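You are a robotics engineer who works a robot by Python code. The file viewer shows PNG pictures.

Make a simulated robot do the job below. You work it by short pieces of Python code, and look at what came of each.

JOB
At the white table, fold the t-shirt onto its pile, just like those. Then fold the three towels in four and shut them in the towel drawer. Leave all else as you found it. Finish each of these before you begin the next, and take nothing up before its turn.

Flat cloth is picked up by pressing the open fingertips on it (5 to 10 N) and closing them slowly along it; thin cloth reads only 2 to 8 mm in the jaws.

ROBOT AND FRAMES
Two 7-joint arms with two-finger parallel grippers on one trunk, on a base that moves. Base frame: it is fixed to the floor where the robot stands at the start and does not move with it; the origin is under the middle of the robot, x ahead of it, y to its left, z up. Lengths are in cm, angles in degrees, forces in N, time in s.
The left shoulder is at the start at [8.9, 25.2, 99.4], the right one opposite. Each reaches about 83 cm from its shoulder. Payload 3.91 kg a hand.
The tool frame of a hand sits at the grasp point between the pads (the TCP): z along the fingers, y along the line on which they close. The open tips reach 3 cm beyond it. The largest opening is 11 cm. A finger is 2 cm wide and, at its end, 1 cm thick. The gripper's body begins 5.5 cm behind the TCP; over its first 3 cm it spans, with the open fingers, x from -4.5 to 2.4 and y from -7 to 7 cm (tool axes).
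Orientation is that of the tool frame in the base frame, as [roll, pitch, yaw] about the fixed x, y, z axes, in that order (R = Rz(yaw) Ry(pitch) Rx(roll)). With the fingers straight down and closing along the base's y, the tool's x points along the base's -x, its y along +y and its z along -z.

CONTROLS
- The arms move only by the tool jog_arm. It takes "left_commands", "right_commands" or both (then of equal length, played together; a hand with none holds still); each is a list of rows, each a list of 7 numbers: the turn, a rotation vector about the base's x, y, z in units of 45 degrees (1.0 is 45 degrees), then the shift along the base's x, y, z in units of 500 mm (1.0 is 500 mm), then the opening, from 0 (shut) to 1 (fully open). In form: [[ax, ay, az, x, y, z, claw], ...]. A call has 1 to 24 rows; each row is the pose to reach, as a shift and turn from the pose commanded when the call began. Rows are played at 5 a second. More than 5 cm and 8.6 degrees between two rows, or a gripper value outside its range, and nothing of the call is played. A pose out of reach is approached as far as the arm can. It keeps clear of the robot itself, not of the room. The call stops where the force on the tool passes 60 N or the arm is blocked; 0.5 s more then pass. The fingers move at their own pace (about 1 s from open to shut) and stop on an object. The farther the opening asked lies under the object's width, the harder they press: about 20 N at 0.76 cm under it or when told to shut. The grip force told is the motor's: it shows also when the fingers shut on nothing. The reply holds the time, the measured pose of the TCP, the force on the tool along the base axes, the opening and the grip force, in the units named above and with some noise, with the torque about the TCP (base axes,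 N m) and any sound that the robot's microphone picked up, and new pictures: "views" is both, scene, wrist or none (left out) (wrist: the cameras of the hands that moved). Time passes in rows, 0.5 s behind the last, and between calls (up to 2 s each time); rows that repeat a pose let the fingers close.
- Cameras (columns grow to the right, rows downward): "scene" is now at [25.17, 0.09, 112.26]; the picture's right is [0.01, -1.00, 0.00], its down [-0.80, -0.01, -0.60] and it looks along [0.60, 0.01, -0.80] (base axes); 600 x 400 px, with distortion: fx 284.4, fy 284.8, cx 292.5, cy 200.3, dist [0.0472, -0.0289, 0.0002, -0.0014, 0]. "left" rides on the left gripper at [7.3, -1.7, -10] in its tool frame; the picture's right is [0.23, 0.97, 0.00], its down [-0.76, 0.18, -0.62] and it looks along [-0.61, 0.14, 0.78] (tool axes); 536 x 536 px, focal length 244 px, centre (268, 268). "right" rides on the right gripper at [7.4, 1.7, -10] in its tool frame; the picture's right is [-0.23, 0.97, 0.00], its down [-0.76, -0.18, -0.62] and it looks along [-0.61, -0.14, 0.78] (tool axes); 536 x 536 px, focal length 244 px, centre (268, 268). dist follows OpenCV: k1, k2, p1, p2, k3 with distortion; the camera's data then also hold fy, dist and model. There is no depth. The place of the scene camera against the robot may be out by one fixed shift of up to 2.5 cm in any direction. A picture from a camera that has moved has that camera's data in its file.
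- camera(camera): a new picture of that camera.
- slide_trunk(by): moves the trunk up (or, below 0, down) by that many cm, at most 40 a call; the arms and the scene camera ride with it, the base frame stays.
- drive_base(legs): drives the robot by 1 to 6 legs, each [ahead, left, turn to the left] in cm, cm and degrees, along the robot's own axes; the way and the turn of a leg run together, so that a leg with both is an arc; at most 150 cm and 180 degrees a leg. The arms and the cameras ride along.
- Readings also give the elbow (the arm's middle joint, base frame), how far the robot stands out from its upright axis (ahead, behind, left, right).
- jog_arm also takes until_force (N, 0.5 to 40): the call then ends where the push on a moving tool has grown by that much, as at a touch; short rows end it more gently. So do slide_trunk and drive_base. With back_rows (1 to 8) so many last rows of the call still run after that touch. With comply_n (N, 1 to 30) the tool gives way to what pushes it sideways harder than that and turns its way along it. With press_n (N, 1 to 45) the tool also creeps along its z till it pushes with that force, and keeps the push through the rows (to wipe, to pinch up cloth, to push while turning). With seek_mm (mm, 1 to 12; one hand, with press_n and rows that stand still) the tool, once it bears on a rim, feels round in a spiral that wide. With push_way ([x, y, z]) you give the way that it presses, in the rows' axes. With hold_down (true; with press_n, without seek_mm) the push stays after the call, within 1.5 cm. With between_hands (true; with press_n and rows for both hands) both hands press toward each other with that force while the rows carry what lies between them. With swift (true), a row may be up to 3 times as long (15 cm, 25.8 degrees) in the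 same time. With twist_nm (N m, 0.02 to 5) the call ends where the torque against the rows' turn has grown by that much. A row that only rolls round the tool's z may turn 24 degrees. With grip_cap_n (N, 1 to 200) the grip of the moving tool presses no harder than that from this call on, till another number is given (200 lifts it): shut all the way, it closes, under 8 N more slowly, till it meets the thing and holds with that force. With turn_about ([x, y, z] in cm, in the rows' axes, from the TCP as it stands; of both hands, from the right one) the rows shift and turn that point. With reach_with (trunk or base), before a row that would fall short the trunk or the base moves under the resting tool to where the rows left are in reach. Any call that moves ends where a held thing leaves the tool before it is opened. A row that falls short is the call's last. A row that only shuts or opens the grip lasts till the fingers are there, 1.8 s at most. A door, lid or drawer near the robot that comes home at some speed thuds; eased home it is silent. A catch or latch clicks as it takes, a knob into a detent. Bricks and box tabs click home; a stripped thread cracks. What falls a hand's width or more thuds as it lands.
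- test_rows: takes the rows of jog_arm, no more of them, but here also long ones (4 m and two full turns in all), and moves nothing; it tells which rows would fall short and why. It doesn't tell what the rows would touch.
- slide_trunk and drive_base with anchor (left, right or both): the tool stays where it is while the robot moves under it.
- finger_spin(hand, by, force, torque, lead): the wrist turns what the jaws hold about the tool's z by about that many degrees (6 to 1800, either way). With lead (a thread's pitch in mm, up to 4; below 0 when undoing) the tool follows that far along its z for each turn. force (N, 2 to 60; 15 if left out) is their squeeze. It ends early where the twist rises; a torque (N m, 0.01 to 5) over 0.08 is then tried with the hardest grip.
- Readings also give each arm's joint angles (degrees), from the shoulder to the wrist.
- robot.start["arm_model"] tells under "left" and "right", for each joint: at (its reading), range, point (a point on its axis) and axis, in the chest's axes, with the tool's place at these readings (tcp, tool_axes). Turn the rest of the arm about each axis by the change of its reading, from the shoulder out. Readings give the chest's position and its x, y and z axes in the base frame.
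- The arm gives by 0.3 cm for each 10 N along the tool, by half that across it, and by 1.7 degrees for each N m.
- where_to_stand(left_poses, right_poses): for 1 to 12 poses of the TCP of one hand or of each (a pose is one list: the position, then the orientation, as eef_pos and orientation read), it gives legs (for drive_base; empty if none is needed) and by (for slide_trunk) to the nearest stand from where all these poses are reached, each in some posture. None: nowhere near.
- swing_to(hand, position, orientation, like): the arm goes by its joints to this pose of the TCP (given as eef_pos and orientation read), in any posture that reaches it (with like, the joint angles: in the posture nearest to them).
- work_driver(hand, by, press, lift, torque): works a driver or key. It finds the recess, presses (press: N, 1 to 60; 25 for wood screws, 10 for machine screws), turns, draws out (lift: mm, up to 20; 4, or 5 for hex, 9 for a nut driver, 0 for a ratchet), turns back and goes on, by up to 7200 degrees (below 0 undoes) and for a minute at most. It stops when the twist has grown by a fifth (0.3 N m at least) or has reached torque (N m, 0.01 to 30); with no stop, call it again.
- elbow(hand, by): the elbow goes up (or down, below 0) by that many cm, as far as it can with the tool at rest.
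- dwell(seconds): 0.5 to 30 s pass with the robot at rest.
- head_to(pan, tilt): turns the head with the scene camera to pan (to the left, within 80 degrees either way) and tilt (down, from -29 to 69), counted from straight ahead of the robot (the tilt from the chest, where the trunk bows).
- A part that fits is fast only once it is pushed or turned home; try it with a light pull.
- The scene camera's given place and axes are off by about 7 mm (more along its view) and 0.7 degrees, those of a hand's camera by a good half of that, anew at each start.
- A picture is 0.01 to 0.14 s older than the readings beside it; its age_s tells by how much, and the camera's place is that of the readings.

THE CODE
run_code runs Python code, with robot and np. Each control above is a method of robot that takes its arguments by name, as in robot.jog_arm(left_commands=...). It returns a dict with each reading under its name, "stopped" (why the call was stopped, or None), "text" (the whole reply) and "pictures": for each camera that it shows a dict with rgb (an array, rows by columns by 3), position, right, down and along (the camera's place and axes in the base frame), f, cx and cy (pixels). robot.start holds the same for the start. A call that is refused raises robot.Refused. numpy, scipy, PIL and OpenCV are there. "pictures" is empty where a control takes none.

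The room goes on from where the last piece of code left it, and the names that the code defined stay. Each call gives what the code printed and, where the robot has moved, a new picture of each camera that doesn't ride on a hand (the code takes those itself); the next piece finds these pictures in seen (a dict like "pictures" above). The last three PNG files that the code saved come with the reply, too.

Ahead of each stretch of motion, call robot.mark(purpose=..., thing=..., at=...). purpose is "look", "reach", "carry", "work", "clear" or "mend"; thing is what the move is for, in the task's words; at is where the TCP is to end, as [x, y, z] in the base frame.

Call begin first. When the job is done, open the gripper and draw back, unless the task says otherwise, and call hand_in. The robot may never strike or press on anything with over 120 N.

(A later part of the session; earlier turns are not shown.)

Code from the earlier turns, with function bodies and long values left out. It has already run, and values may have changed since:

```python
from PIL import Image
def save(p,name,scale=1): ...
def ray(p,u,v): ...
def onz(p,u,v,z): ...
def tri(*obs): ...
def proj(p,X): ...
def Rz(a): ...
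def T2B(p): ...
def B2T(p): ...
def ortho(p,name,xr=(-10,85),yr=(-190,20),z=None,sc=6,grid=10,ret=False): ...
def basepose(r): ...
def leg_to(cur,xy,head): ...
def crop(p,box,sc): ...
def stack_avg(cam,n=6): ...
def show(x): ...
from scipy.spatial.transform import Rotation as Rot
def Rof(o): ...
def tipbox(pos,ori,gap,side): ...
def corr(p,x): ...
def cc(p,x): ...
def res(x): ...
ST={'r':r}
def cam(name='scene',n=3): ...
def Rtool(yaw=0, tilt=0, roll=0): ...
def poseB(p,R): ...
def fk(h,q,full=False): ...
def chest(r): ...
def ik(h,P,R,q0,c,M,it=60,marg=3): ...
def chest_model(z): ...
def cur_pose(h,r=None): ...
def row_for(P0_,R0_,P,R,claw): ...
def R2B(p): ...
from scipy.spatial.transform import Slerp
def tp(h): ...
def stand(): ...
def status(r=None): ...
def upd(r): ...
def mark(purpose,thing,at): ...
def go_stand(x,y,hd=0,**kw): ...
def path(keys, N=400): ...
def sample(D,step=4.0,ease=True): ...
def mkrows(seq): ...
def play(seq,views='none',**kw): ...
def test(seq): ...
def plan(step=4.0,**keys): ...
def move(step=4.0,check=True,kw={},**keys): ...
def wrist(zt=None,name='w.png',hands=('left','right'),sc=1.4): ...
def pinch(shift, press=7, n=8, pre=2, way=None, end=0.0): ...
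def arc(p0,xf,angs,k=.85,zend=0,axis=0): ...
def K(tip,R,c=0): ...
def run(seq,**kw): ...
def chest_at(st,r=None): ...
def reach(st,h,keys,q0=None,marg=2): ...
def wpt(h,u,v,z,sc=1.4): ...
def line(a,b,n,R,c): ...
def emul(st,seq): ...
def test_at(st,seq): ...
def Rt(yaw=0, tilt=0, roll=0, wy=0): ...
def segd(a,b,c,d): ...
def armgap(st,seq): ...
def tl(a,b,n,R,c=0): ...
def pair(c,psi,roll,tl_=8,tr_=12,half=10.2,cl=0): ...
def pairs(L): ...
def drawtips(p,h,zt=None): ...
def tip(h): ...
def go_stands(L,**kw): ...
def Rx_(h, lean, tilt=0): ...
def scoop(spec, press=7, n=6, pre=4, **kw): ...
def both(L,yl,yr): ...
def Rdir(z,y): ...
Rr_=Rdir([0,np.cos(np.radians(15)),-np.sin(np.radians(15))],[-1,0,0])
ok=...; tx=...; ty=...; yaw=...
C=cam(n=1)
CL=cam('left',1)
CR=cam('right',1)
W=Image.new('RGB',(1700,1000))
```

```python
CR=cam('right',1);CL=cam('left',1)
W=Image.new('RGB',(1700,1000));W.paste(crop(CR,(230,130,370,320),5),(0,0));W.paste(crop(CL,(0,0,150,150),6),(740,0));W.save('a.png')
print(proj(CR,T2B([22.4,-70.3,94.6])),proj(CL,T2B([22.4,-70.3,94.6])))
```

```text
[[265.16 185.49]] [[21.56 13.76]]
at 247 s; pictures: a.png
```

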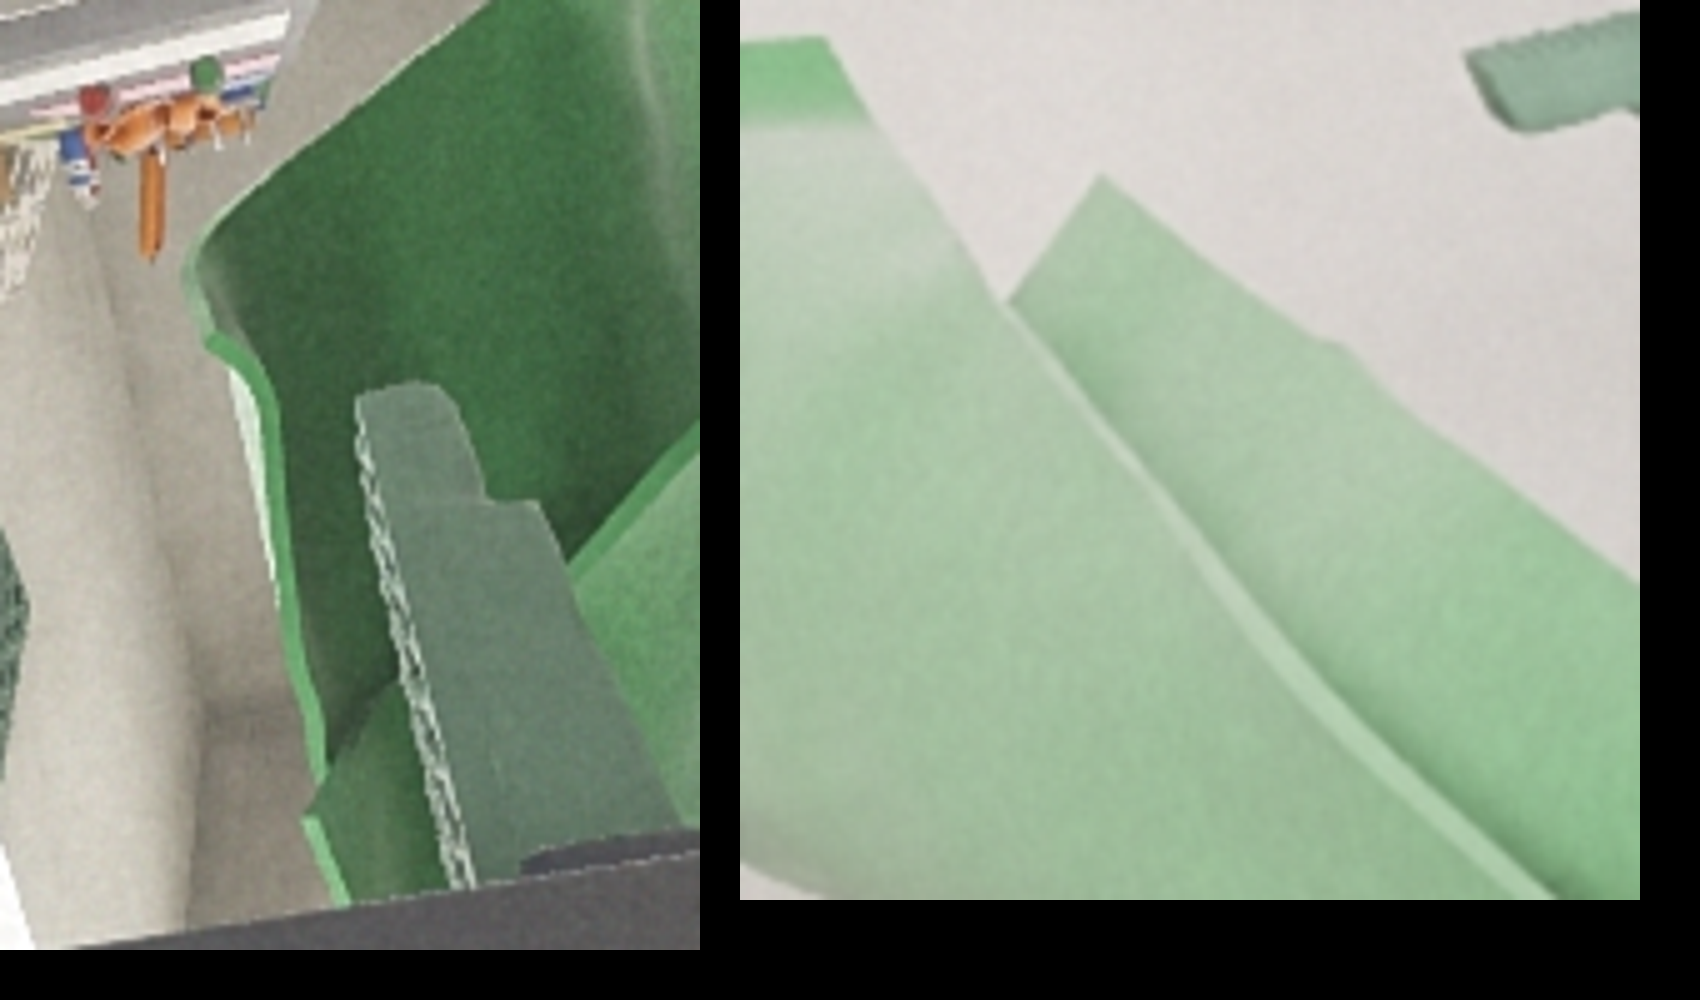

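```python
D_=tri((CR,230+210/5,130+340/5),(CL,(825-740)/6,37/6));print('D',show(D_))
print('B',show(tri((CR,230+310/5,130+818/5),(CL,(1102-740)/6,176/6))))
# points of the long edge and of the bottom edge: intersect right-camera rays with the left camera's edge line
def edge_pt(pR,u,v,pL,a,b):
    o,d=ray(pR,u,v);oL,da=ray(pL,*a);_,db=ray(pL,*b);n=np.cross(da,db);return B2T(o+d*((oL-o)@n)/(d@n))
for uv in((262,390),(275,480),(290,620)):
    print(edge_pt(CR,230+uv[0]/5,130+uv[1]/5,CL,((825-740)/6,37/6),((1005-740)/6,300/6)))
print('bottom edge',edge_pt(CR,230+190/5,130+265/5,CL,((825-740)/6,37/6),(0,42/6)))
print(tip('right'))
```

```text
D (array([ 22.6, -69.7,  95.9]), array([0.57, 0.57]))
B (array([ 22.6, -68.9, 108. ]), array([0.42, 0.42]))
[ 21.19 -69.5   97.28]
[ 21.33 -68.98  99.37]
[ 21.69 -68.06 103.04]
bottom edge [ 21.22 -82.56  93.64]
[ 22.5  -80.99  96.52]
at 247 s; pictures: none, as the robot has not moved
```

```python
mark('reach','green towel',[22,-69.5,97.6])
move(step=2.5,right=[K([22,-74,97.8],Rr_,.45),K([22,-66.6,96.8],Rr_,.45)])
CR=cam('right',1);W=Image.new('RGB',(1600,760));W.paste(crop(CR,(70,0,470,380),2),(0,0))
t=tip('right');play({'right':[K(t,Rr_,c) for c in(.3,.15,0)]})
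status();CR=cam('right',1);W.paste(crop(CR,(70,0,470,380),2),(800,0));W.save('a.png')
```

```text
7 rows; every row is in reach
>> ["right joints allow a turn about the tool's z of: [250.0, -130.0]"]
>> ["right joints allow a turn about the tool's z of: [240.0, -130.0]"]
l p [ 18.01 -63.82 134.42] zdir [-0.33 -0.71 -0.62] ydir [-0.26 -0.56  0.79] F [-0.26 -0.1   1.2 ] gap 0.83 gf 15.9 q [152.4, 7.7, -45.2, 37.9, 128.5, -115.3, -132.7]
r p [ 22.03 -69.48  97.55] zdir [-0.    0.97 -0.26] ydir [-1.   -0.    0.01] F [ 1.8  -0.15  1.8 ] gap 0.32 gf 19.6 q [91.6, 31.3, -50.6, 103.3, 108.2, -51.3, -38.3]
t 249.7 stand [-29.7  -70.04   0.62] chestz 105.62 stopped None {}
at 250 s; pictures: scene, a.png
```

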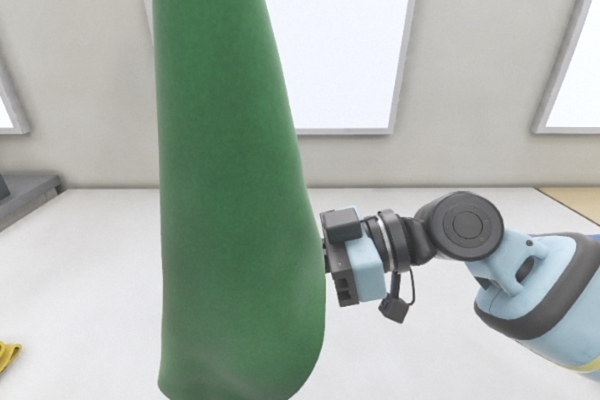

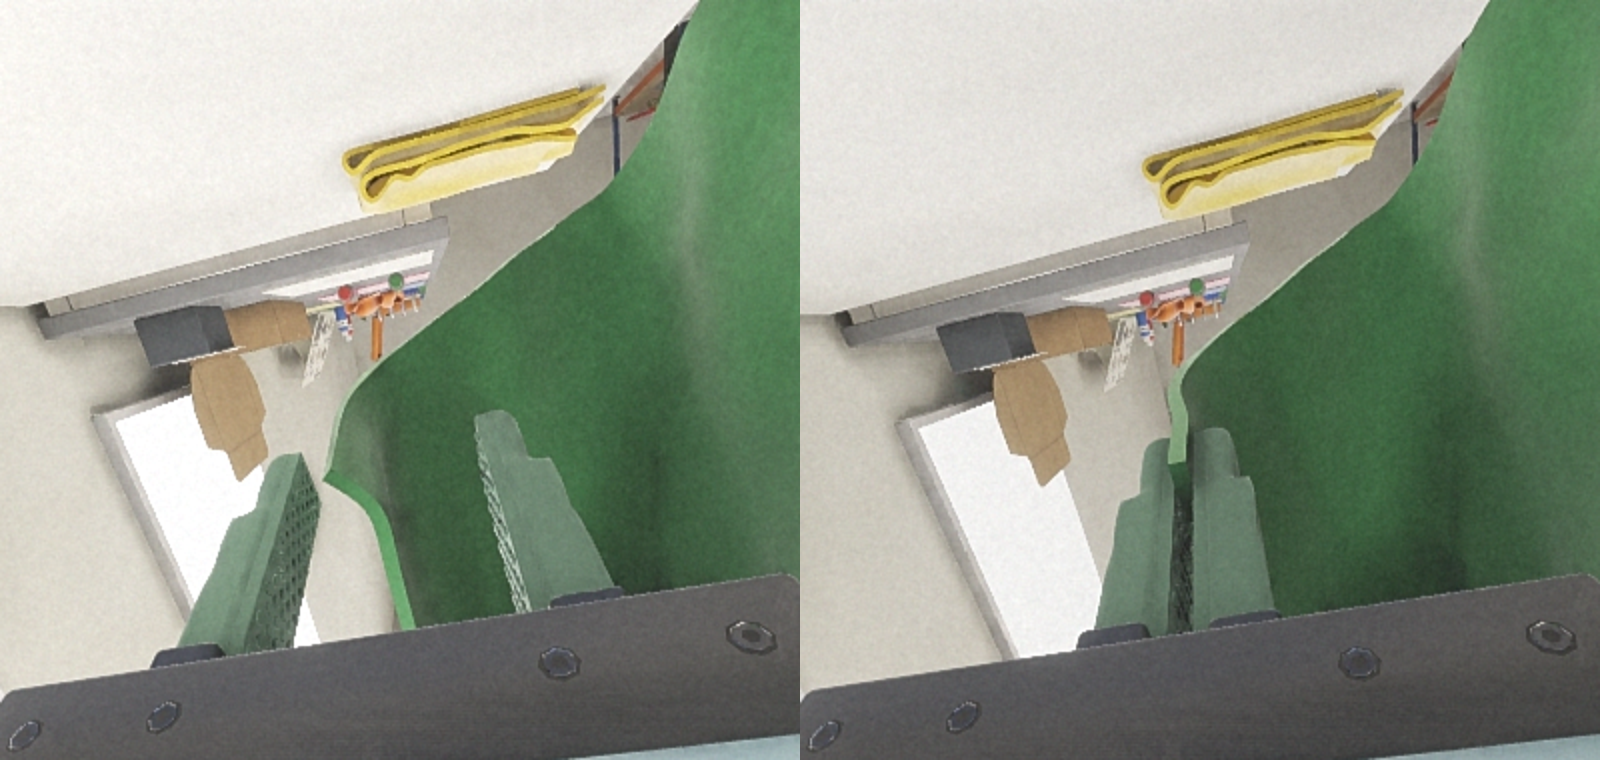

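```python
mark('work','green towel',[14,-86.5,113])
Rm=Slerp([0,1],Rot.from_matrix([Rr_,Rx_('right',20)]))
r=move(step=3.2,left=[K([18,-59,131],Rt(-165,0,46),0),K([17,-52.5,123],Rt(-125,0,35),0),K([14,-49.5,110],Rx_('left',20),0)],
 right=[K([21,-74.5,99.5],Rm(.3).as_matrix(),0),K([18,-83.5,105.5],Rm(.65).as_matrix(),0),K([14,-86.3,110],Rx_('right',20),0)])
upd(robot.head_to(pan=0,tilt=45))
status();wrist()
```

```text
19 rows; every row is in reach
>> ["left joints allow a turn about the tool's z of: [150.0, -190.0]", "right joints allow a turn about the tool's z of: [180.0, -160.0]"]
l p [ 12.97 -49.53 112.83] zdir [ 0.34  0.   -0.94] ydir [0.94 0.   0.34] F [-0.66 -1.46  0.  ] gap 0.94 gf 17.9 q [151.7, 46.2, -73.1, 116.4, 106.2, -107.6, -16.5]
r p [ 12.97 -86.33 112.83] zdir [ 0.35  0.   -0.94] ydir [-0.94 -0.   -0.35] F [-0.24  0.44  0.  ] gap 0.32 gf 19.9 q [149.2, 39.6, -69.9, 115.5, 104.8, -109.3, -10.6]
t 256.4 stand [-29.7  -70.04   0.62] chestz 105.76 stopped None {}
at 256 s; pictures: scene, w.png
```

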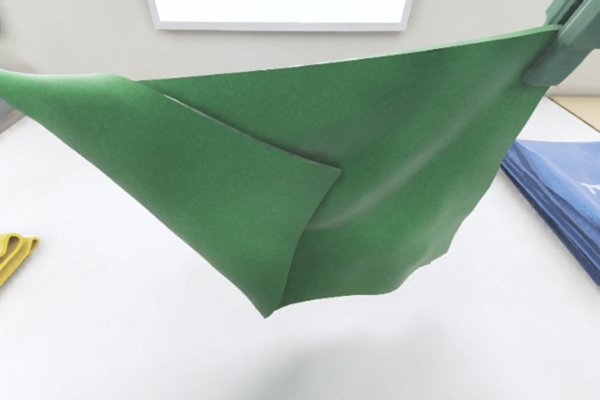

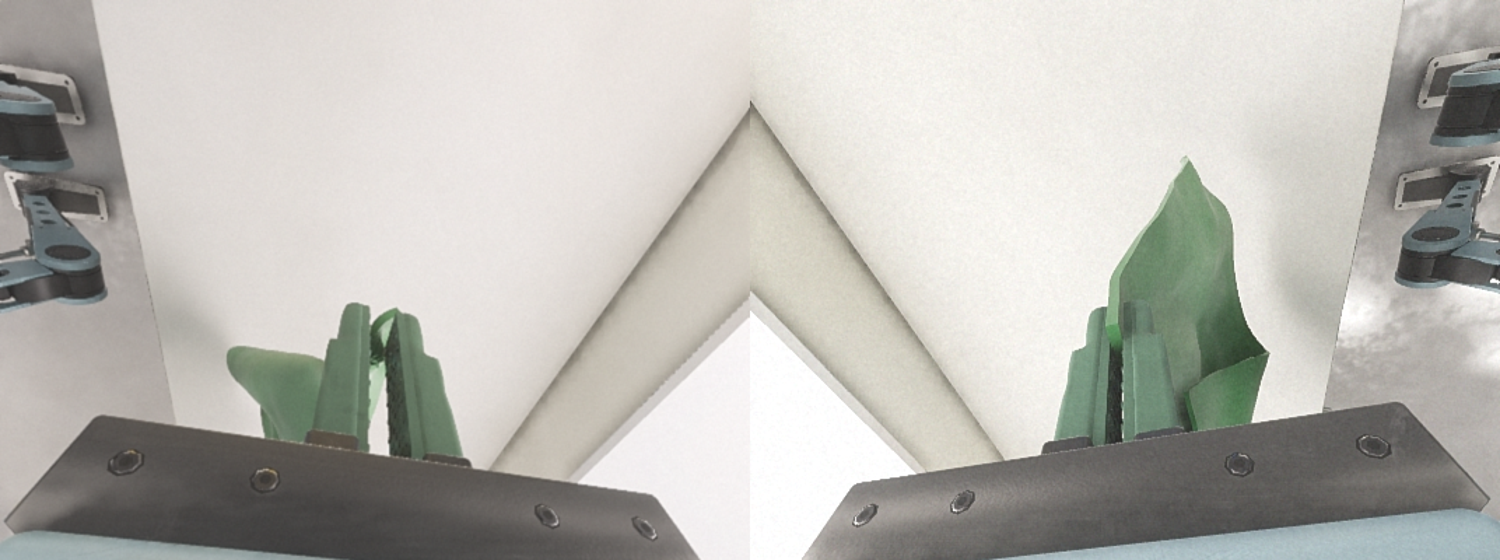

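```python
upd(robot.dwell(seconds=2))
C=cam(n=1);save(C,'s.png',2);wrist()
```

```text
at 258 s; pictures: scene, s.png, w.png
```

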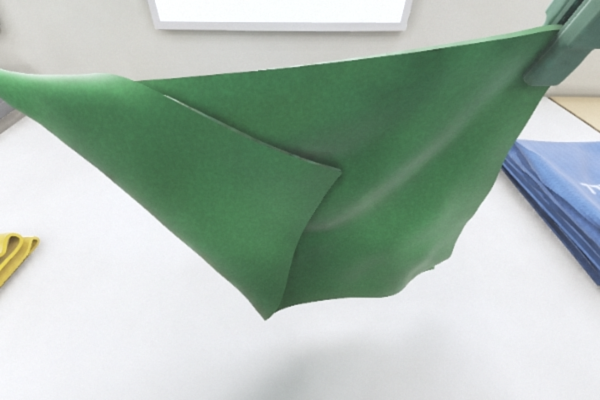

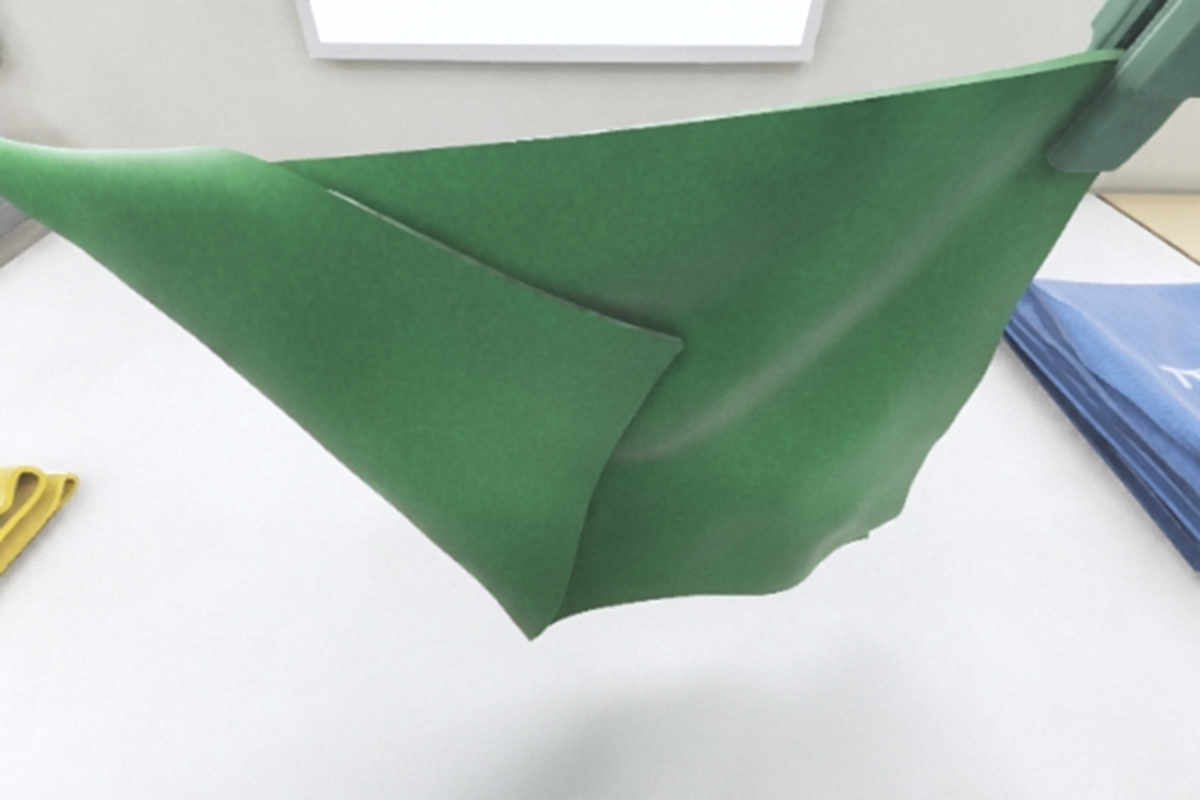

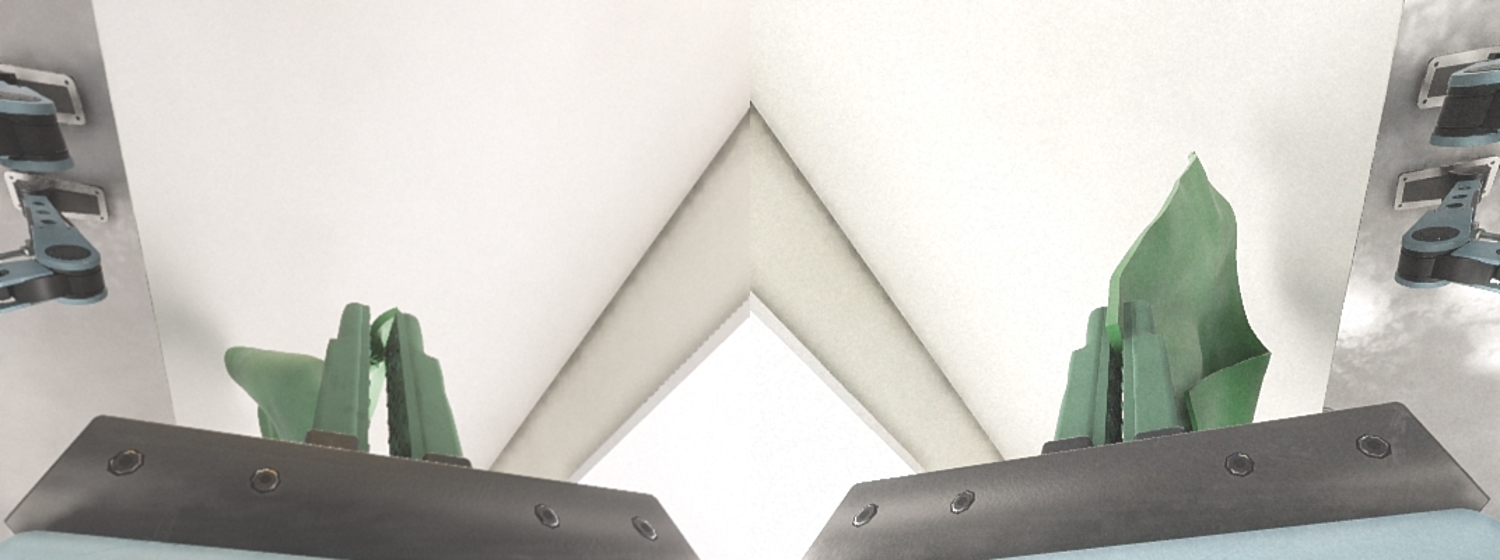

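```python
mark('work','green towel',[28,-86.3,117])
def two(L,yl=-49.4,yr=-86.4): return dict(left=[K([x,yl,z],Rx_('left',ln),c) for x,z,ln,c in L],right=[K([x,yr,z],Rx_('right',ln),c) for x,z,ln,c in L])
seq=two([(16,112.5,28,0),(29,116,50,0),(33,116,58,0),(24,114,45,0),(24,114,45,0)])
run(seq,swift=True)
upd(robot.dwell(seconds=1.5))
status();C=cam(n=1);save(C,'s.png',2);wrist()
```

```text
5 rows; right hand would fall short: row 1 (row 1: the arm would meet the robot's body; short by 2.2 cm and 6.0 degrees; another posture of the arm reaches the last pose; with reach_with the robot looks for a place from which the rows are in reach)
NOT RUN
l p [ 12.97 -49.53 112.83] zdir [ 0.34  0.   -0.94] ydir [0.94 0.   0.34] F [-0.68 -1.01 -0.1 ] gap 0.94 gf 18.2 q [151.7, 46.2, -73.1, 116.4, 106.2, -107.6, -16.5]
r p [ 12.97 -86.32 112.83] zdir [ 0.35  0.   -0.94] ydir [-0.94 -0.   -0.35] F [-0.11  0.49 -0.1 ] gap 0.32 gf 20.0 q [149.2, 39.6, -69.9, 115.5, 104.8, -109.3, -10.6]
t 259.9 stand [-29.7  -70.04   0.62] chestz 105.76 stopped None {}
at 260 s; pictures: scene, s.png, w.png
```

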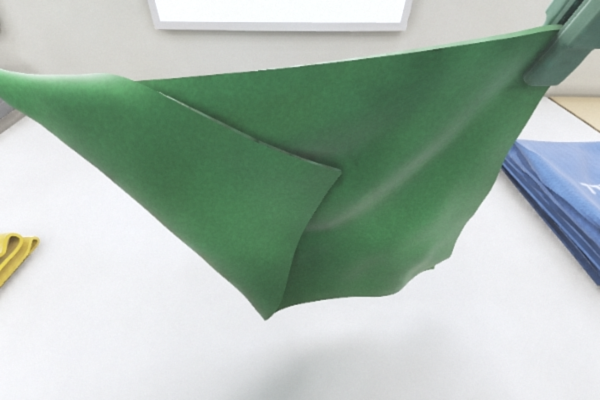

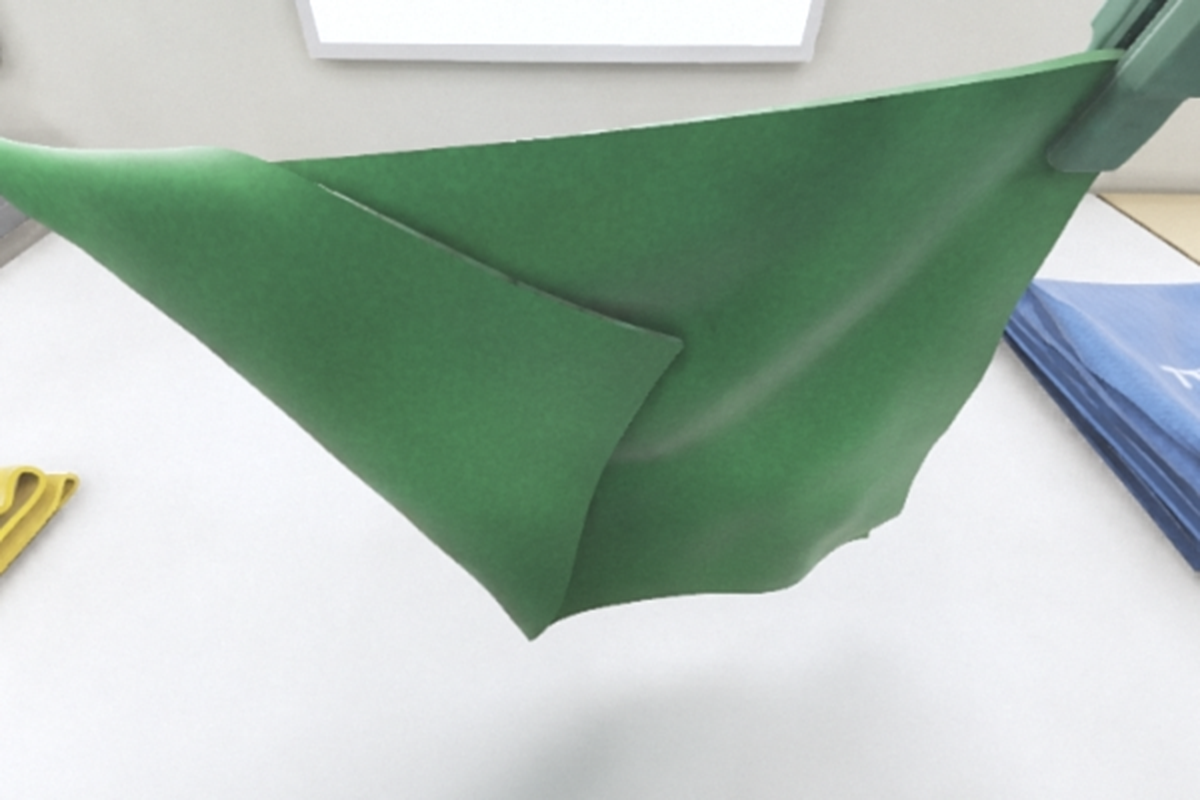

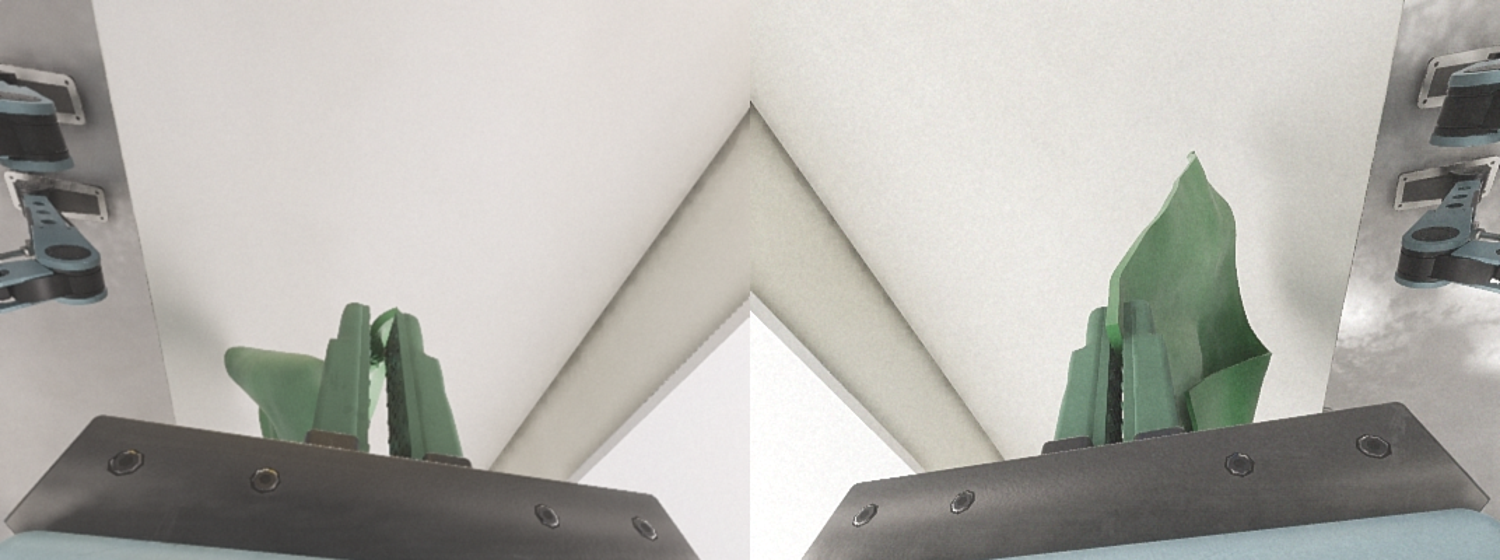

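```python
seq=two([(21,112,26,0),(34,115,46,0),(34,115,50,0),(25,114,36,0),(25,114,36,0)])
if run(seq,swift=True):
    upd(robot.dwell(seconds=1.5))
    status();C=cam(n=1);save(C,'s.png',2);wrist()
```

```text
5 rows; every row is in reach
>> ["left joints allow a turn about the tool's z of: [140.0, -200.0]", "right joints allow a turn about the tool's z of: [200.0, -140.0]"]
l p [ 23.23 -49.36 116.49] zdir [ 0.59  0.   -0.81] ydir [0.81 0.   0.59] F [-1.35 -1.04 -0.1 ] gap 0.94 gf 18.5 q [151.5, 42.6, -76.6, 104.9, 86.6, -99.2, -28.8]
r p [ 23.21 -86.39 116.43] zdir [ 0.59  0.   -0.81] ydir [-0.81 -0.   -0.59] F [-0.36  0.16  0.4 ] gap 0.32 gf 20.2 q [149.2, 36.9, -73.5, 104.0, 84.6, -102.0, -24.4]
t 263.1 stand [-29.7  -70.04   0.62] chestz 105.73 stopped None {}
at 265 s; pictures: scene, s.png, w.png
```

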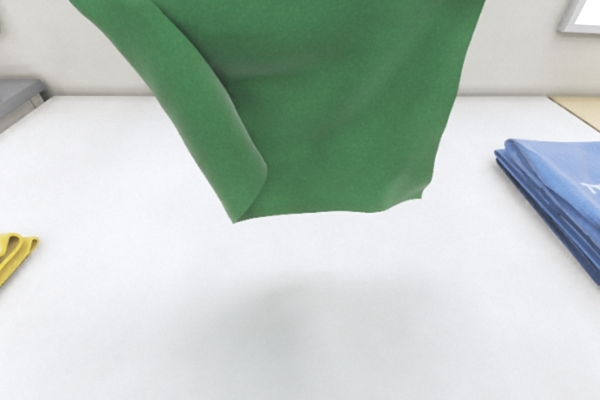

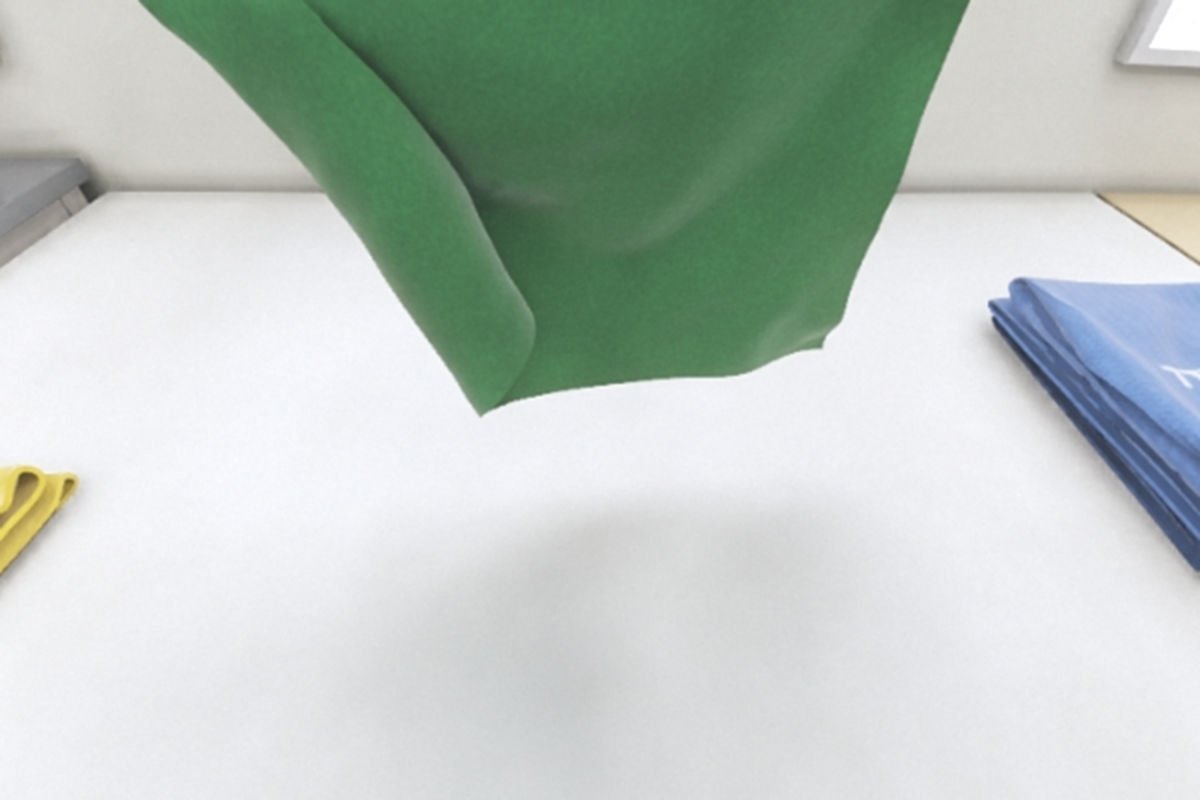

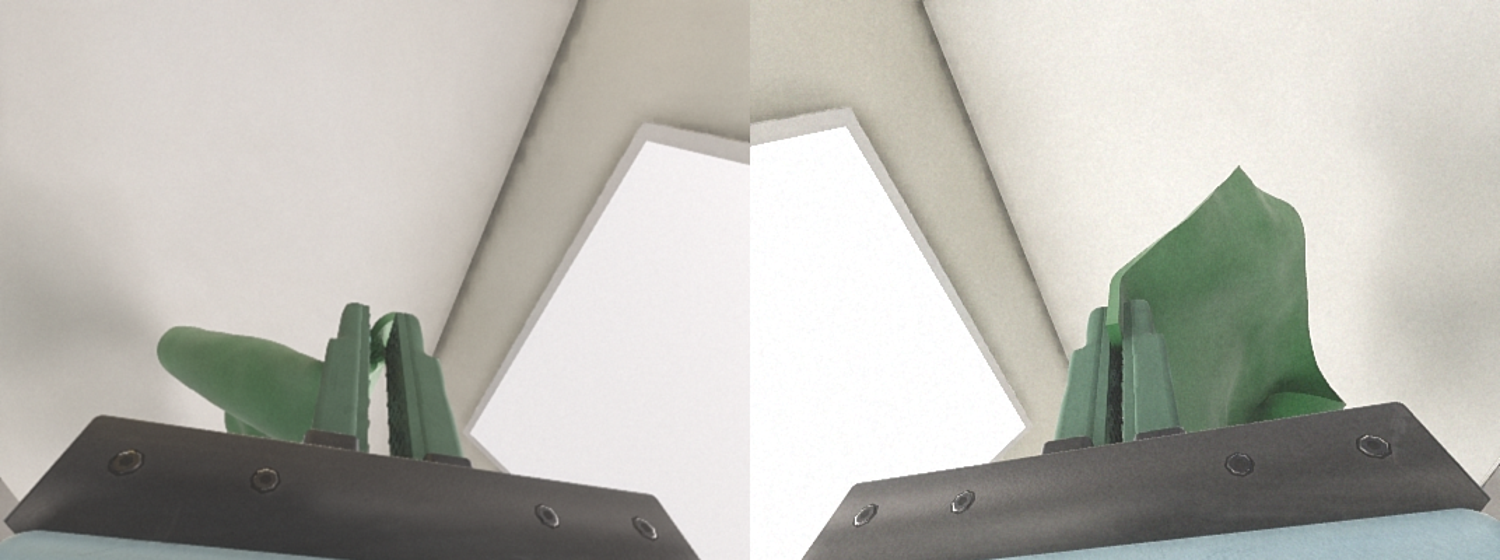

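```python
robot.mark(purpose="look",thing="green towel",at=ST['r']['left_eef_pos'])
upd(robot.head_to(pan=12,tilt=20))
C=cam(n=1);save(C,'s.png',2.4);CL=cam('left',1);crop(CL,(100,180,360,340),5).save('a.png')
```

```text
at 268 s; pictures: scene, s.png, a.png
```

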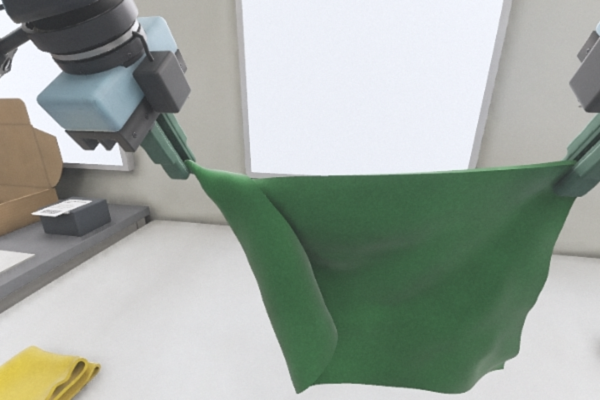

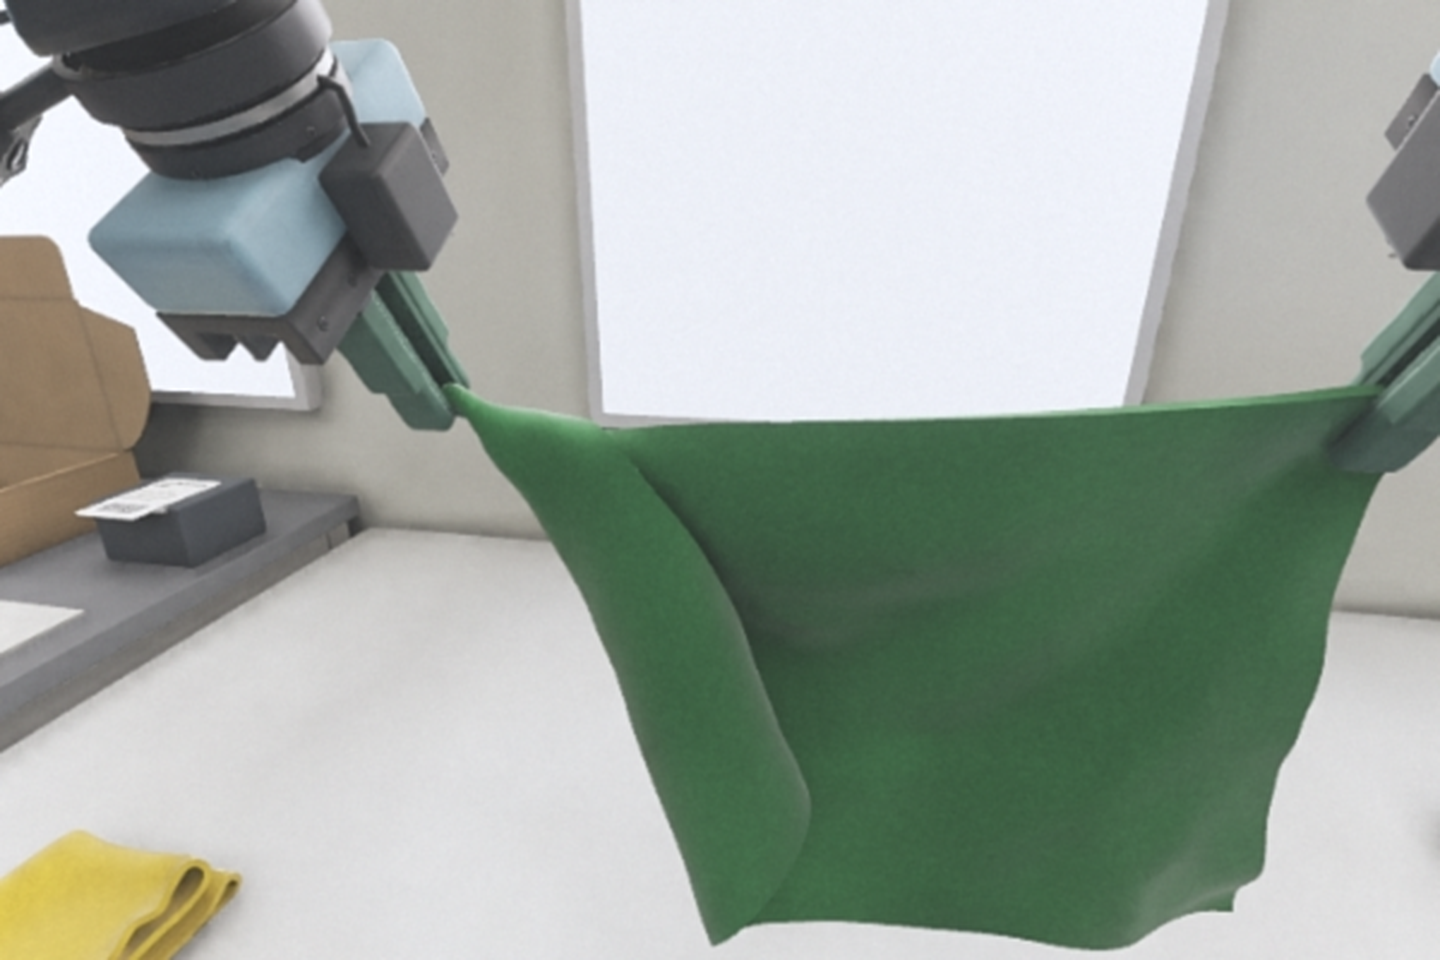

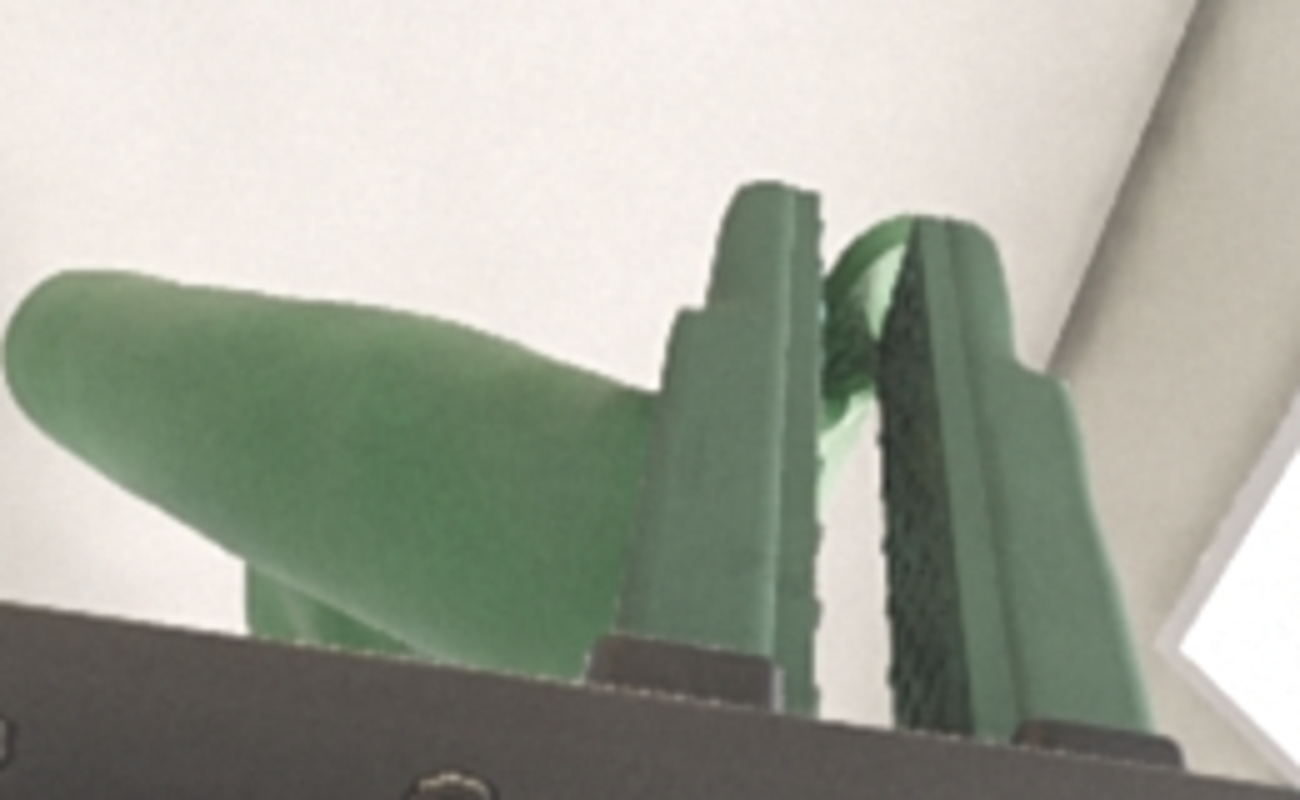

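```python
mark('mend','green towel',[42,-86.3,86])
upd(robot.head_to(pan=0,tilt=50))
r=move(step=3.2,**two([(16,109,18,0),(14.5,104.5,12,0),(21,99,8,0),(32,91,6,0),(42,83,6,0)]))
status();C=cam(n=2);ortho(C,'o.png',xr=(5,55),yr=(-100,-35),z=80.8,sc=16,grid=5);wrist()
```

```text
17 rows; every row is in reach
>> ["left joints allow a turn about the tool's z of: [100.0, -230.0]", "right joints allow a turn about the tool's z of: [230.0, -110.0]"]
l p [ 41.69 -49.44  85.97] zdir [ 0.11 -0.01 -0.99] ydir [ 0.99 -0.    0.11] F [-0.31 -0.19  0.1 ] gap 0.9 gf 17.3 q [122.6, 15.8, -87.5, 42.6, 85.4, -85.5, -63.5]
r p [ 41.63 -86.38  85.99] zdir [ 0.1  -0.01 -1.  ] ydir [-1.  -0.  -0.1] F [-0.59  0.16  0.  ] gap 0.32 gf 20.2 q [122.6, 11.5, -87.4, 40.4, 84.7, -86.3, -60.8]
t 274.0 stand [-29.71 -70.04   0.62] chestz 105.68 stopped None {}
at 274 s; pictures: scene, o.png, w.png
```

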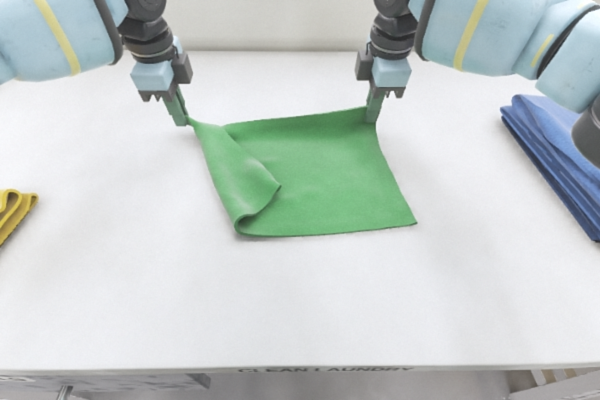

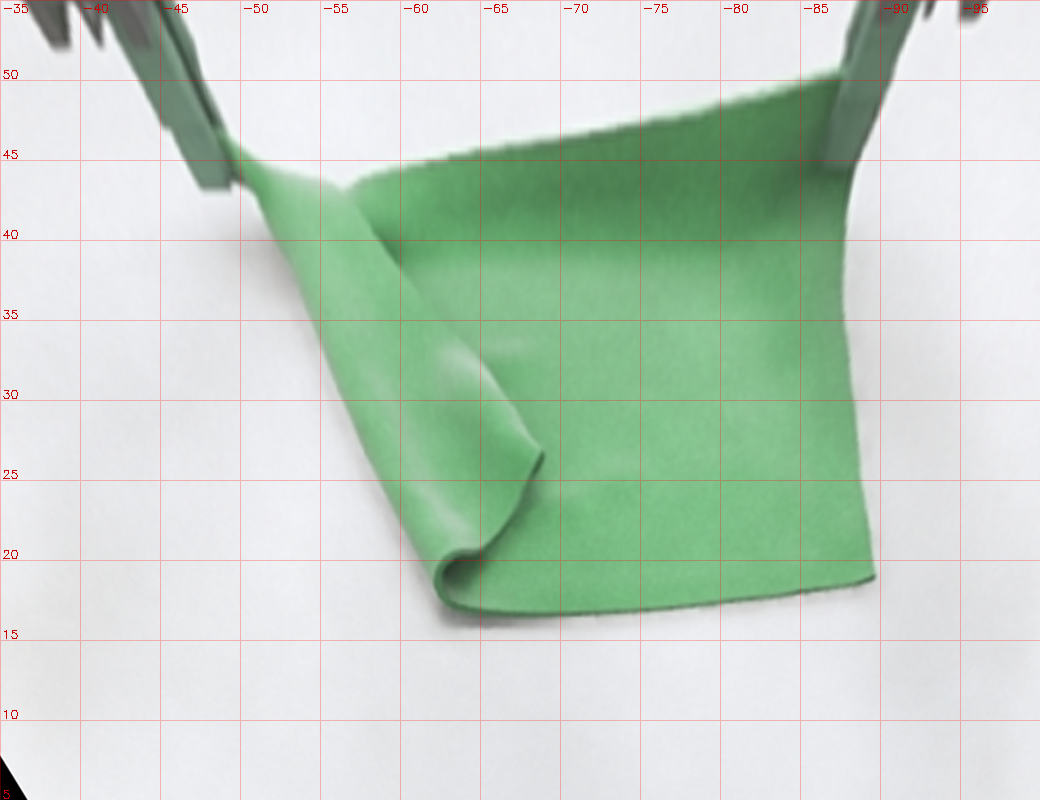

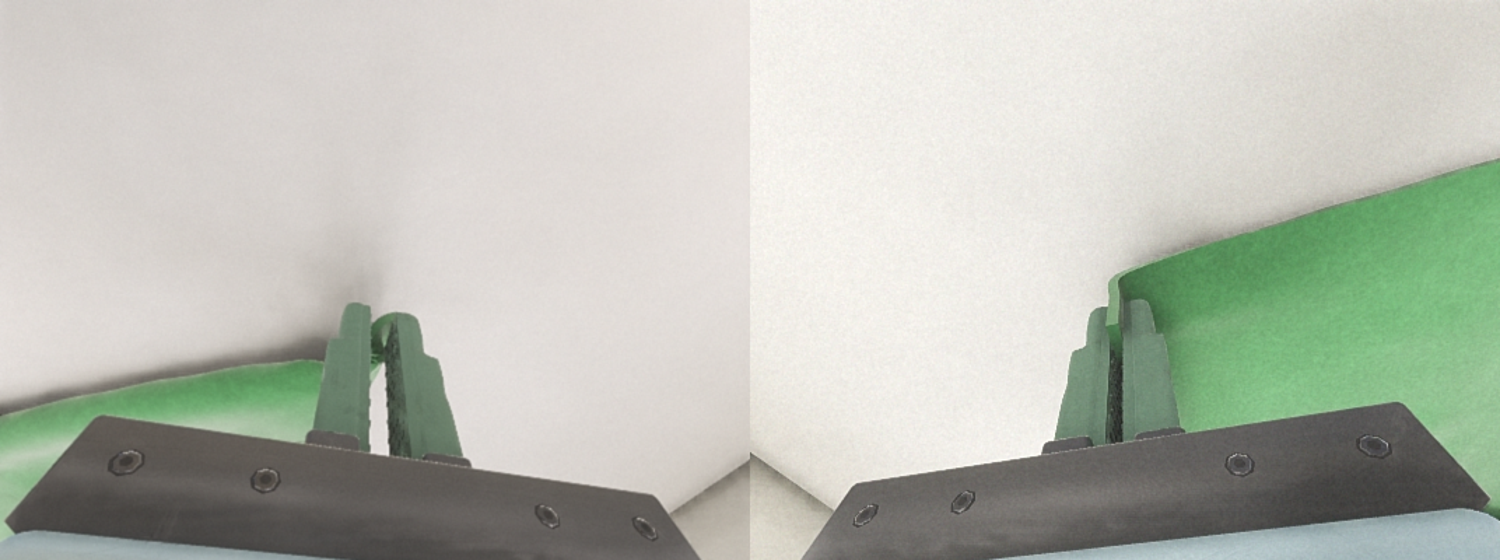

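```python
mark('mend','green towel',[36,-54,95])
Rl=Rx_('left',6)
run({'left':[K([42,-49.4,82.6],Rl,.18),K([42,-48.8,82.8],Rl,.3),K([42,-47,84.5],Rl,.32),K([41,-46.5,88],Rl,.32),K([39,-48,91],Rl,.32),K([36,-51,92],Rl,.32)]})
C=cam(n=2);ortho(C,'o.png',xr=(5,55),yr=(-100,-35),z=80.8,sc=16,grid=5);wrist(hands=('left',),sc=2)
```

```text
6 rows; every row is in reach
>> ["left joints allow a turn about the tool's z of: [120.0, -220.0]"]
at 276 s; pictures: scene, o.png, w.png
```

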